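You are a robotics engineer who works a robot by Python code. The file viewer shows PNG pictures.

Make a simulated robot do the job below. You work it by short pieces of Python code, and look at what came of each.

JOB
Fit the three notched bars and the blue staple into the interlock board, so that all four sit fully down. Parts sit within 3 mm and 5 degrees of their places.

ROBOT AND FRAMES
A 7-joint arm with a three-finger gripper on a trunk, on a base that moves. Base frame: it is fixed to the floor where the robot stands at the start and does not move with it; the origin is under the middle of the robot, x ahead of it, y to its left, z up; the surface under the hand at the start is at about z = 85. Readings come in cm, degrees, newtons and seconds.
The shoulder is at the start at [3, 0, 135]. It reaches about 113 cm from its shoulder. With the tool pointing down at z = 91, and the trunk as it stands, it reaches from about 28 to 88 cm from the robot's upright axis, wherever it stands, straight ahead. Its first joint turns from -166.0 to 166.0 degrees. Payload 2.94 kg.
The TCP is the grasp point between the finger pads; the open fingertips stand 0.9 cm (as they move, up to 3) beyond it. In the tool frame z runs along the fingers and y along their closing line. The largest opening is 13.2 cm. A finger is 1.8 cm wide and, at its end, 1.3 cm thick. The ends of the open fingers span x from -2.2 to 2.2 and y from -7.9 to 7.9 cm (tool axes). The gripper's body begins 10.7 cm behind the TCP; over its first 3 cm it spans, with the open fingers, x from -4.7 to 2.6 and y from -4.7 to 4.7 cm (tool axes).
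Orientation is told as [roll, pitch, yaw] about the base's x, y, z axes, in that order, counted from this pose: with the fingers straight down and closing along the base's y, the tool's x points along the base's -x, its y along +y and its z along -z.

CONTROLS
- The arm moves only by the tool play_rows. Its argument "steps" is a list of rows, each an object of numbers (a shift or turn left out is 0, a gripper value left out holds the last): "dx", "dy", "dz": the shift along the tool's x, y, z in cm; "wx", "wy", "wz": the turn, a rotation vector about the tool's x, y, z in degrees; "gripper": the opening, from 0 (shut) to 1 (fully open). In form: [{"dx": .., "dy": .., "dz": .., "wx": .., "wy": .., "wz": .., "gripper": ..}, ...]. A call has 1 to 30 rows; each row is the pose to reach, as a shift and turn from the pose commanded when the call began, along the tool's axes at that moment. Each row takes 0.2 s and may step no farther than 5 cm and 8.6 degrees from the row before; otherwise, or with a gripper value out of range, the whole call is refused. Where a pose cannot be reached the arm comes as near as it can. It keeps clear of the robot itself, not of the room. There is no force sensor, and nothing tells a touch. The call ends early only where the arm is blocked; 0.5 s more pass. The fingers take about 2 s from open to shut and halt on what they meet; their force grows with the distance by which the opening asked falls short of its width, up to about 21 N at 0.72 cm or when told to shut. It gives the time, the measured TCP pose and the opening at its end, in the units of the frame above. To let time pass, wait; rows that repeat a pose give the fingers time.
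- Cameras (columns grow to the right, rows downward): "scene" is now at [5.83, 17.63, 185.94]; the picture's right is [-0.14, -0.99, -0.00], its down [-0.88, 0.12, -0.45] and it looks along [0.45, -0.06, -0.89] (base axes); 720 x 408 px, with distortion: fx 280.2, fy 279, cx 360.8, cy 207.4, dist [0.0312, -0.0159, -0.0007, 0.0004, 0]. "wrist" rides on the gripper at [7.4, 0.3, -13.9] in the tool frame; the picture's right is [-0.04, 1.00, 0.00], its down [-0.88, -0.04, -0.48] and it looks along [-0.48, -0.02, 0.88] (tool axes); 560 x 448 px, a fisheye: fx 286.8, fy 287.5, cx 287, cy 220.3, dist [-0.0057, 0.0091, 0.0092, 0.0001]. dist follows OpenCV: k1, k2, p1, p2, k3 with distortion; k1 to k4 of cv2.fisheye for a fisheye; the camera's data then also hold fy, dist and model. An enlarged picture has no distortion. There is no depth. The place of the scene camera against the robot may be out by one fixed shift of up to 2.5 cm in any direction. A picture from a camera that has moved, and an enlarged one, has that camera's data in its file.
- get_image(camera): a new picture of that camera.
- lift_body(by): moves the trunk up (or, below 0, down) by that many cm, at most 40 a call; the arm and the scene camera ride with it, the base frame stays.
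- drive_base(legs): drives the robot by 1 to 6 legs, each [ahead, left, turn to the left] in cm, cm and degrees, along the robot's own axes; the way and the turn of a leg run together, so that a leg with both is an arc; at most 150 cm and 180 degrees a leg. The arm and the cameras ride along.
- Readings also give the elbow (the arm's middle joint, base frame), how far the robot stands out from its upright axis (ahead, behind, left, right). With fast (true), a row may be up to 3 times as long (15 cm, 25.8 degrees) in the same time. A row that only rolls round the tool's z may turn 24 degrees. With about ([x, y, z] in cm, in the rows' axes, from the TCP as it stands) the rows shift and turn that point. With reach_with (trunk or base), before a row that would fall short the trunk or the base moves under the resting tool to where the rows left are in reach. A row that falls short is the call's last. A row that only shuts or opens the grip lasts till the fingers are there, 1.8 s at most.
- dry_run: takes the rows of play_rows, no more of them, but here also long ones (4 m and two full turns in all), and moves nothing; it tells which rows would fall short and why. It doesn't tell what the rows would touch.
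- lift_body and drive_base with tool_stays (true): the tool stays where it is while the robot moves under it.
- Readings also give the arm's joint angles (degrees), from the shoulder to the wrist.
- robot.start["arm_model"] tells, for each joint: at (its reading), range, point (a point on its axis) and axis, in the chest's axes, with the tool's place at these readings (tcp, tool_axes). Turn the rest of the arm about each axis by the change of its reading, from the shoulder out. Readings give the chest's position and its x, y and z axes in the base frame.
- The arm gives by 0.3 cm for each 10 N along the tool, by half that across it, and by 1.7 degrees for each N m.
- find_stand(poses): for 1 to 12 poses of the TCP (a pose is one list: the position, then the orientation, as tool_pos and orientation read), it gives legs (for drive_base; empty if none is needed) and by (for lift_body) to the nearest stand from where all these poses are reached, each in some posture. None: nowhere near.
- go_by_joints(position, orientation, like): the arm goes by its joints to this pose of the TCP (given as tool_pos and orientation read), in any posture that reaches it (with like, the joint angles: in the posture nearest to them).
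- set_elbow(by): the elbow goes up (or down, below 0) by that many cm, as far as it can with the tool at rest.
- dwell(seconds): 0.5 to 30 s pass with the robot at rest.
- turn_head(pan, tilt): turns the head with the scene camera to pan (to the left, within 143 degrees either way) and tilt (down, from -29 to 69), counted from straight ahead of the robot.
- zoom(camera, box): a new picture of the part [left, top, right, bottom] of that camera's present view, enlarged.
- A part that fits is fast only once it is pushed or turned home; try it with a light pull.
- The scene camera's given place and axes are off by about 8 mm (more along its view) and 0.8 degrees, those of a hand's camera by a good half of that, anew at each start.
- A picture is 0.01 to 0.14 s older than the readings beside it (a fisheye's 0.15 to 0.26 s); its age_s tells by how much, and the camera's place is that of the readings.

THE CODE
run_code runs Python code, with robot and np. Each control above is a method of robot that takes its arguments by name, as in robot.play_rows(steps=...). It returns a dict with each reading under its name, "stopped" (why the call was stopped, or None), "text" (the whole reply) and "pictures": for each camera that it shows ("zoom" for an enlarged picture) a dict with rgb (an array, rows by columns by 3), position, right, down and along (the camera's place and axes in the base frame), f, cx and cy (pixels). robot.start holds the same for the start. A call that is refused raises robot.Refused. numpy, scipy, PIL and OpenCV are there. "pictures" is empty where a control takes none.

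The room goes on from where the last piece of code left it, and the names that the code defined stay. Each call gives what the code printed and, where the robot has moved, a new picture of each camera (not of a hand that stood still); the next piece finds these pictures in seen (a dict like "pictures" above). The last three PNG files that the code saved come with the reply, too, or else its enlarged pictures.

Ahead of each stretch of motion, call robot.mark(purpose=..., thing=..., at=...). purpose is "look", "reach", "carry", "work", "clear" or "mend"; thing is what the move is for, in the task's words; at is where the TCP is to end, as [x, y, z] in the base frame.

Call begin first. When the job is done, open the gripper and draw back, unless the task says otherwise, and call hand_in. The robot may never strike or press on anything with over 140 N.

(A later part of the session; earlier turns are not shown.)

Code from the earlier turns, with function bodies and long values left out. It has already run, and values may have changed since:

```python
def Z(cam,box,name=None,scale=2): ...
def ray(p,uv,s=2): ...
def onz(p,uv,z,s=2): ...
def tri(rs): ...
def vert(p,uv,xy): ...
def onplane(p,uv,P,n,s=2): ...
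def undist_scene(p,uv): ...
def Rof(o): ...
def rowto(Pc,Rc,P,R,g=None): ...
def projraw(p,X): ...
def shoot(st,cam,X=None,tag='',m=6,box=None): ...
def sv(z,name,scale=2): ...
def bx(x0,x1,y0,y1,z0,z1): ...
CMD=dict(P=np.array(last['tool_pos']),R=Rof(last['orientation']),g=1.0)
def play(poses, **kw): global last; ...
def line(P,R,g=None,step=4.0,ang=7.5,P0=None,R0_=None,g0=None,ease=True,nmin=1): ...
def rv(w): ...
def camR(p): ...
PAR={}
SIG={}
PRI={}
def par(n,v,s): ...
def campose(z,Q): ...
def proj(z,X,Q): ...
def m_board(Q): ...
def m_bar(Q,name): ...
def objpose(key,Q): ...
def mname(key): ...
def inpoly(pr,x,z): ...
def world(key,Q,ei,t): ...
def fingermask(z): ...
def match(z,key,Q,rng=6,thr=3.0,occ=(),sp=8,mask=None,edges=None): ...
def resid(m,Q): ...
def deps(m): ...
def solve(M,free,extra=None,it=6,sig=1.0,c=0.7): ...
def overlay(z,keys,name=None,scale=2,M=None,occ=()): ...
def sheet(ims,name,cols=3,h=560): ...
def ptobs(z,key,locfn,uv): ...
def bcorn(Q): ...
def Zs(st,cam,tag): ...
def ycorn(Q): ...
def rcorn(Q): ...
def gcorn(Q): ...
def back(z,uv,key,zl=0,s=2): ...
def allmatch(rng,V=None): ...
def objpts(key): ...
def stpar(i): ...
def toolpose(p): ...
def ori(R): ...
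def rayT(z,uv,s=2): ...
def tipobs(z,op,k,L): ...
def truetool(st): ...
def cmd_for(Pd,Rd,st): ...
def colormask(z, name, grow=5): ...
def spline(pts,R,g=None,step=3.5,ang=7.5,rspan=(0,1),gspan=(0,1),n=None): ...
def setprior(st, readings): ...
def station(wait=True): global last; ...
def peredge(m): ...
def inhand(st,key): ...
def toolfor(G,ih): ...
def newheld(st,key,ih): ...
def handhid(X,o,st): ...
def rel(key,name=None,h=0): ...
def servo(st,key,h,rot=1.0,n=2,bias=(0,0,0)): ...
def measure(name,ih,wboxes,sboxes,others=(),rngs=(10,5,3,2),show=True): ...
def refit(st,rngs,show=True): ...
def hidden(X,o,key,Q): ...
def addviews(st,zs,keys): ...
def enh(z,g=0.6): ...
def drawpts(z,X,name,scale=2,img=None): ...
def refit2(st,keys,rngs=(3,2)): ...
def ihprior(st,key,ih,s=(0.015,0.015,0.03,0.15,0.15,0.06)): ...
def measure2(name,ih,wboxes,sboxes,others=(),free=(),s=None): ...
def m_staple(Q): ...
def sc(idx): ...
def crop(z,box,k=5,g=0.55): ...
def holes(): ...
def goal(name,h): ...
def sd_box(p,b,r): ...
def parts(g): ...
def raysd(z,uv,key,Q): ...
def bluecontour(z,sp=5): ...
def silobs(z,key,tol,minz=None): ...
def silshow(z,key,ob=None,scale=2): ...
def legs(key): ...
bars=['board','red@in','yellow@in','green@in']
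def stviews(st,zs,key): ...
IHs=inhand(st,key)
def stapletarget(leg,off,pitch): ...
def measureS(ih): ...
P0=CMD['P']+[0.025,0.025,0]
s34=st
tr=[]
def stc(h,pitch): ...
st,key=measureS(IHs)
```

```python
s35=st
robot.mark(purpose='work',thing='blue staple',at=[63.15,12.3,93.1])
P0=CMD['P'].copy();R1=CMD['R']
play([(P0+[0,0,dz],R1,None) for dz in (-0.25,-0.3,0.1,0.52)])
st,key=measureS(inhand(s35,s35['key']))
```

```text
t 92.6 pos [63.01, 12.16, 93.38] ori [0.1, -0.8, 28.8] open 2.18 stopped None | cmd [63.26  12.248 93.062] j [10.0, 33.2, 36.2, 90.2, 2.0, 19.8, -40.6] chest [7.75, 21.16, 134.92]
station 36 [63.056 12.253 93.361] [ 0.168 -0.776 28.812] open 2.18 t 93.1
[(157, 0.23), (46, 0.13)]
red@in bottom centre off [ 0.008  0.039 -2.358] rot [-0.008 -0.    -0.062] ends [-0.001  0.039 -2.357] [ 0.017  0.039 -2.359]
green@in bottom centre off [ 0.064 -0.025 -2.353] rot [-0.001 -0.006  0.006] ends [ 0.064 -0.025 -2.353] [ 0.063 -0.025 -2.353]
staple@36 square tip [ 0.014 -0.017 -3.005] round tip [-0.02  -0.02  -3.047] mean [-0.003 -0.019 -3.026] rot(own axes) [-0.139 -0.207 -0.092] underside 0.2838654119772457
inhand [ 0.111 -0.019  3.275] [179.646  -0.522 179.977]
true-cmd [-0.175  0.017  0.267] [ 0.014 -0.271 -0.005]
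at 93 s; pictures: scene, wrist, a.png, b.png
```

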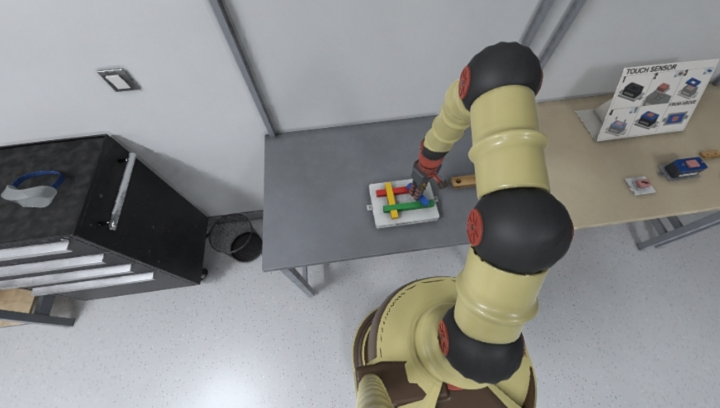

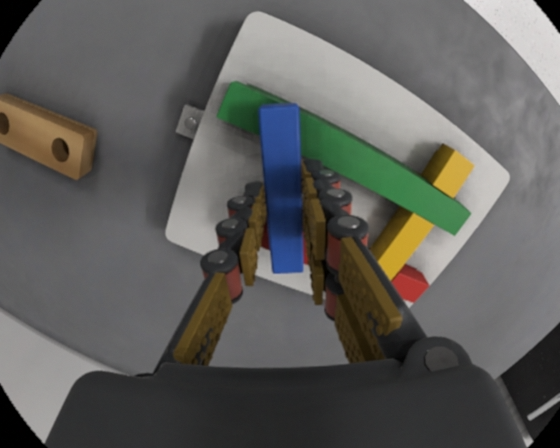

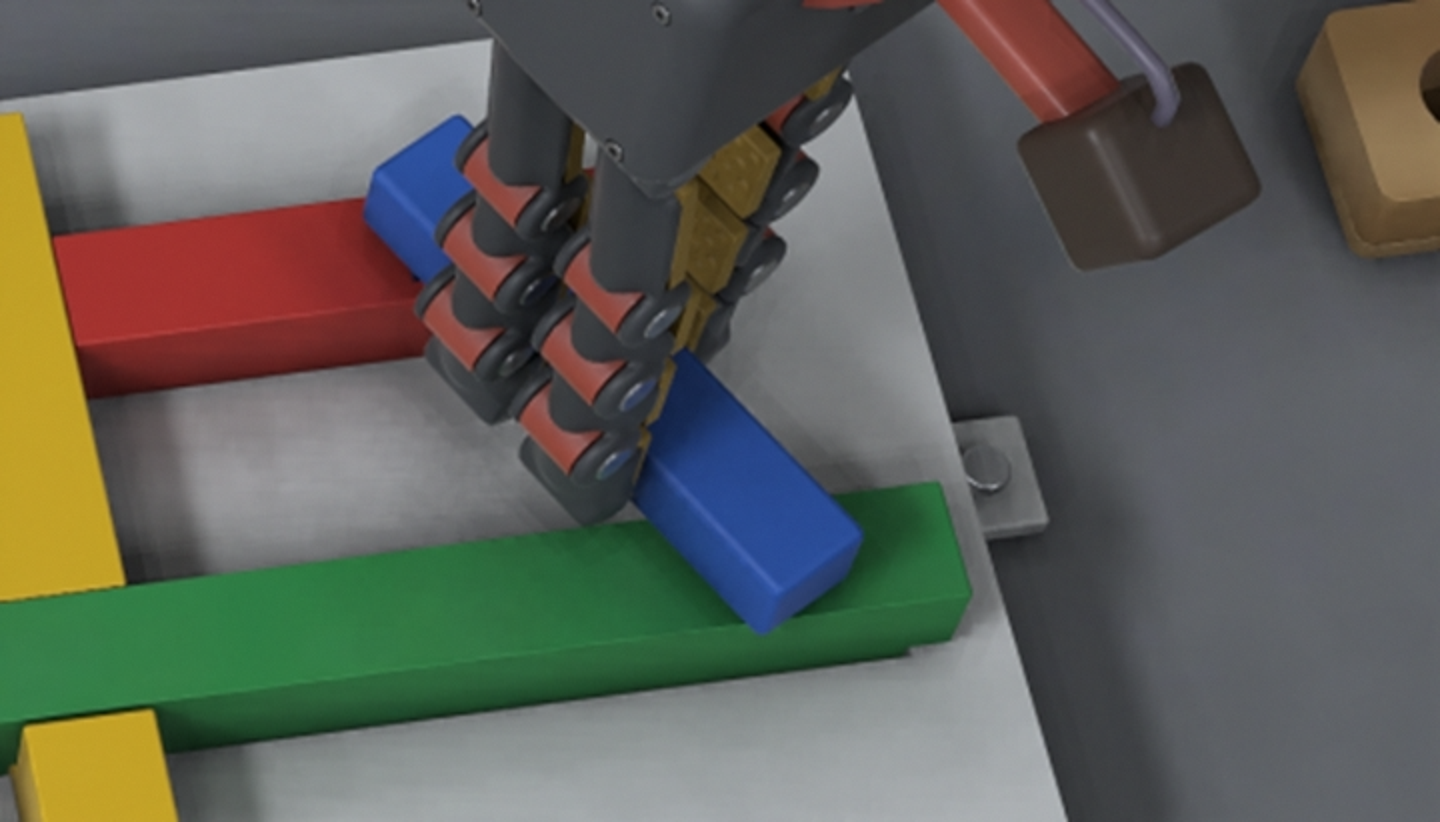

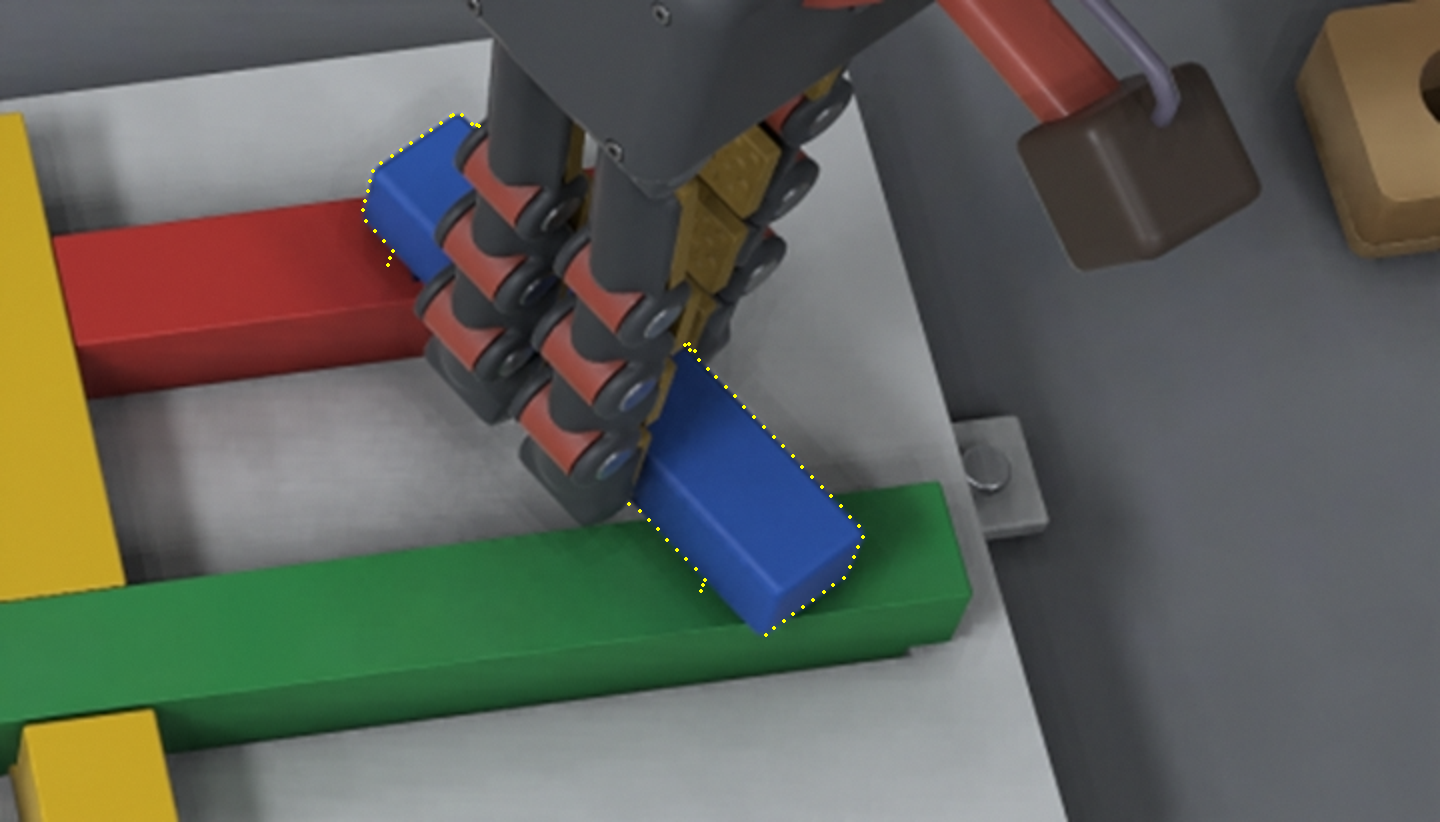

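```python
robot.mark(purpose='work',thing='blue staple',at=[63.15,12.3,93.05])
P0=CMD['P'].copy();R1=CMD['R']
play([(P0+[0,0,dz],R1,None) for dz in (-0.3,-0.5)])
end=[62.5,6.0,110.0]
robot.mark(purpose='clear',thing='blue staple',at=end)
play([(P0+[0,0,-0.28],R1,None),(P0+[0,0,-0.28],R1,0.3)])
play(spline([CMD['P']+[0,0,9],end],R1,g=1.0,step=2.6,gspan=(.2,1.0)))
st=station();SIG['w%d'%st['i']][:3]=0.1
key='staple@end';par(key,PAR[s35['key']],[.3,.3,.3,1,1,1])
for k in ('red@in','yellow@in','green@in'):par(k,PAR[k],[.2,.2,.2,1,1,1])
zs=[shoot(st,'wrist',objpts('board'),m=8),shoot(st,'wrist',objpts(key),m=30),shoot(st,'scene',box=[364,170,444,232]),shoot(st,'scene',box=[400,178,442,216])]
V=stviews(st,zs,key);wi='w%d'%st['i'];si='s%d'%st['i']
for rng in (8,4,2):
    m=allmatch(rng,V);solve(m,[wi,si]+(bars[1:] if rng<5 else []),it=3,c=max(.7,rng/3))
for tol in (4,2):
    m=allmatch(2,V);so=[silobs(z,key,tol,minz=89.78) for z in (zs[1],zs[3])];solve(so+m,[key,wi,si]+bars[1:],it=3,c=max(.7,tol/3))
for k in bars[1:]:rel(k)
legs(key)
sv(zs[2],'a.png');sv(zs[0],'b.png')
```

```text
t 93.6 pos [63.16, 12.35, 93.19] ori [0.2, -0.5, 28.9] open 2.18 stopped None | cmd [63.26  12.248 92.562] j [10.0, 33.7, 36.1, 89.7, 1.8, 20.0, -40.4] chest [7.59, 21.26, 135.02]
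t 94.7 pos [63.15, 12.39, 92.97] ori [0.2, -0.4, 28.8] open 3.91 stopped None | cmd [63.26  12.248 92.782] j [9.9, 33.7, 36.1, 89.7, 1.7, 20.0, -40.2] chest [7.7, 21.12, 134.88]
t 97.2 pos [62.41, 5.97, 110.27] ori [0.2, -0.6, 28.9] open 13.2 stopped None | cmd [ 62.5   6.  110. ] j [16.7, 17.9, 29.6, 96.4, 1.2, 35.6, -46.4] chest [7.63, 21.13, 134.86]
station 37 [ 62.363   6.003 110.242] [ 0.269 -0.628 28.911] open 13.2 t 97.7
red@in bottom centre off [ 0.076  0.002 -2.438] rot [-0.687 -0.283 -0.249] ends [ 0.04   0.003 -2.34 ] [ 0.112  0.001 -2.537]
yellow@in bottom centre off [-0.001 -0.025 -2.347] rot [-0.43  -0.011  0.14 ] ends [-0.001 -0.043 -2.348] [-0.001 -0.008 -2.345]
green@in bottom centre off [ 0.071  0.02  -2.345] rot [-0.288 -0.343 -0.061] ends [ 0.061  0.02  -2.299] [ 0.081  0.02  -2.391]
staple@end square tip [-0.009 -0.031 -3.219] round tip [-0.006 -0.049 -3.295] mean [-0.008 -0.04  -3.257] rot(own axes) [-0.245 -0.004  0.12 ] underside 0.05279503174259048
at 98 s; pictures: scene, wrist, a.png, b.png
```

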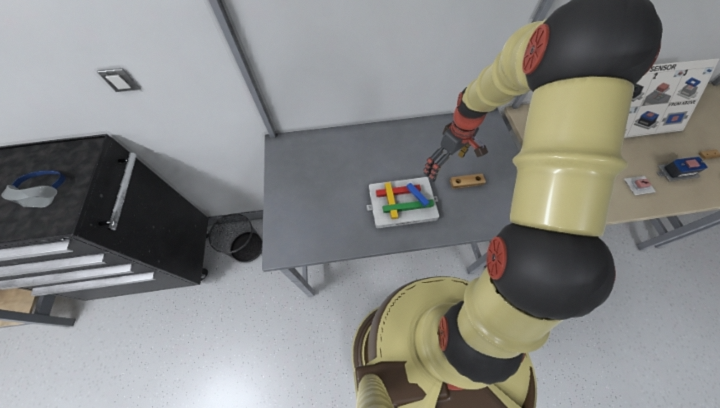

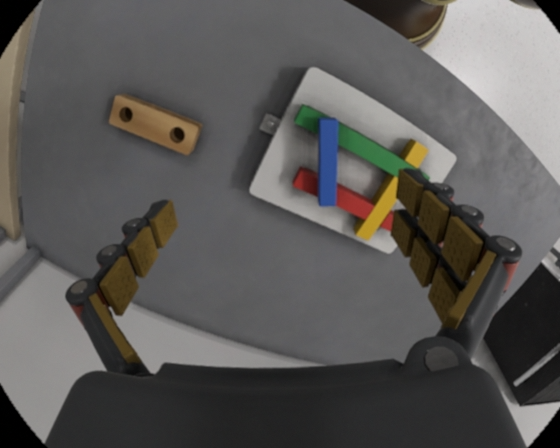

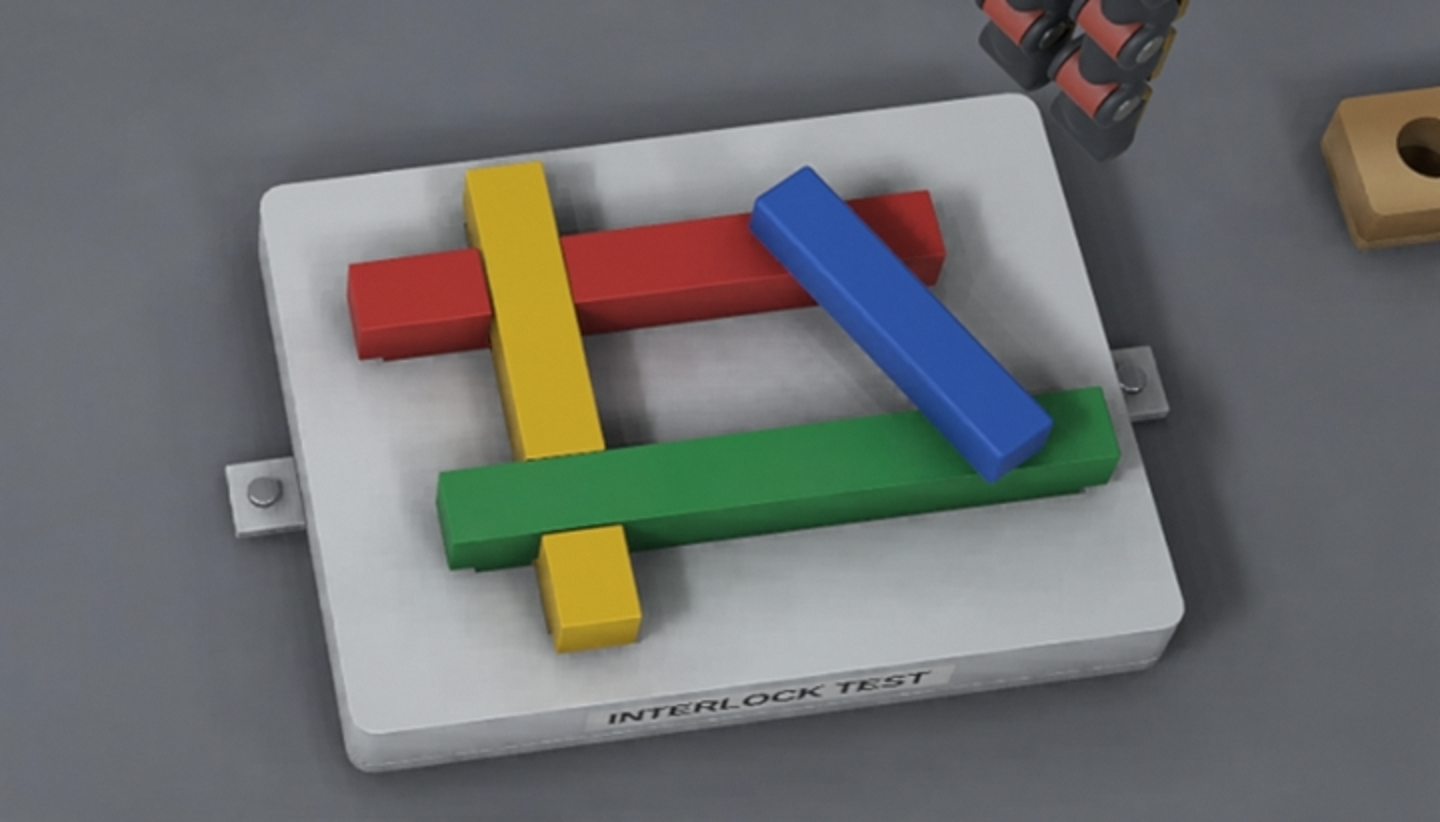

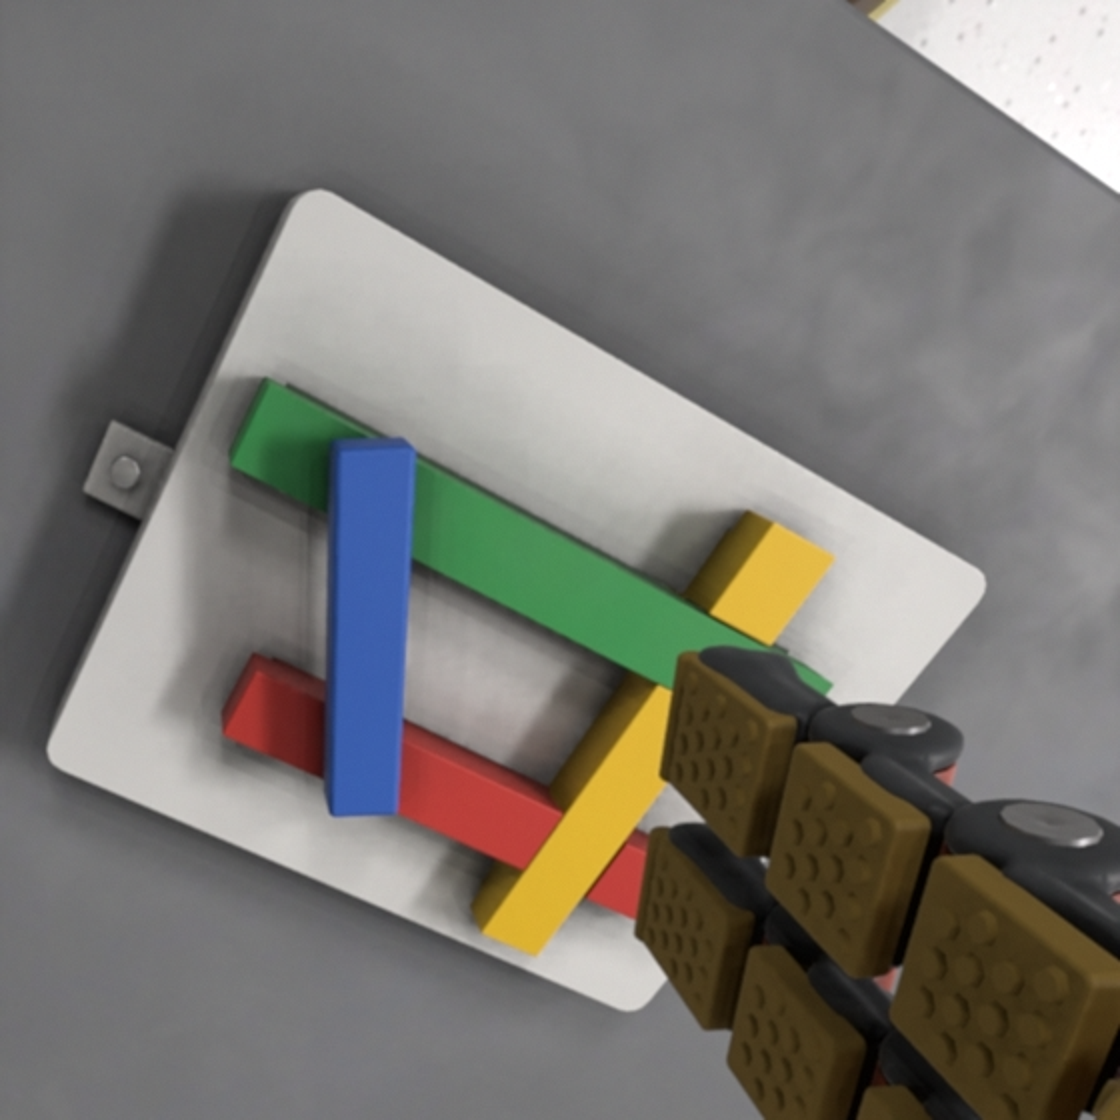

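Request:
hand_in()

```text
Handed in.
```

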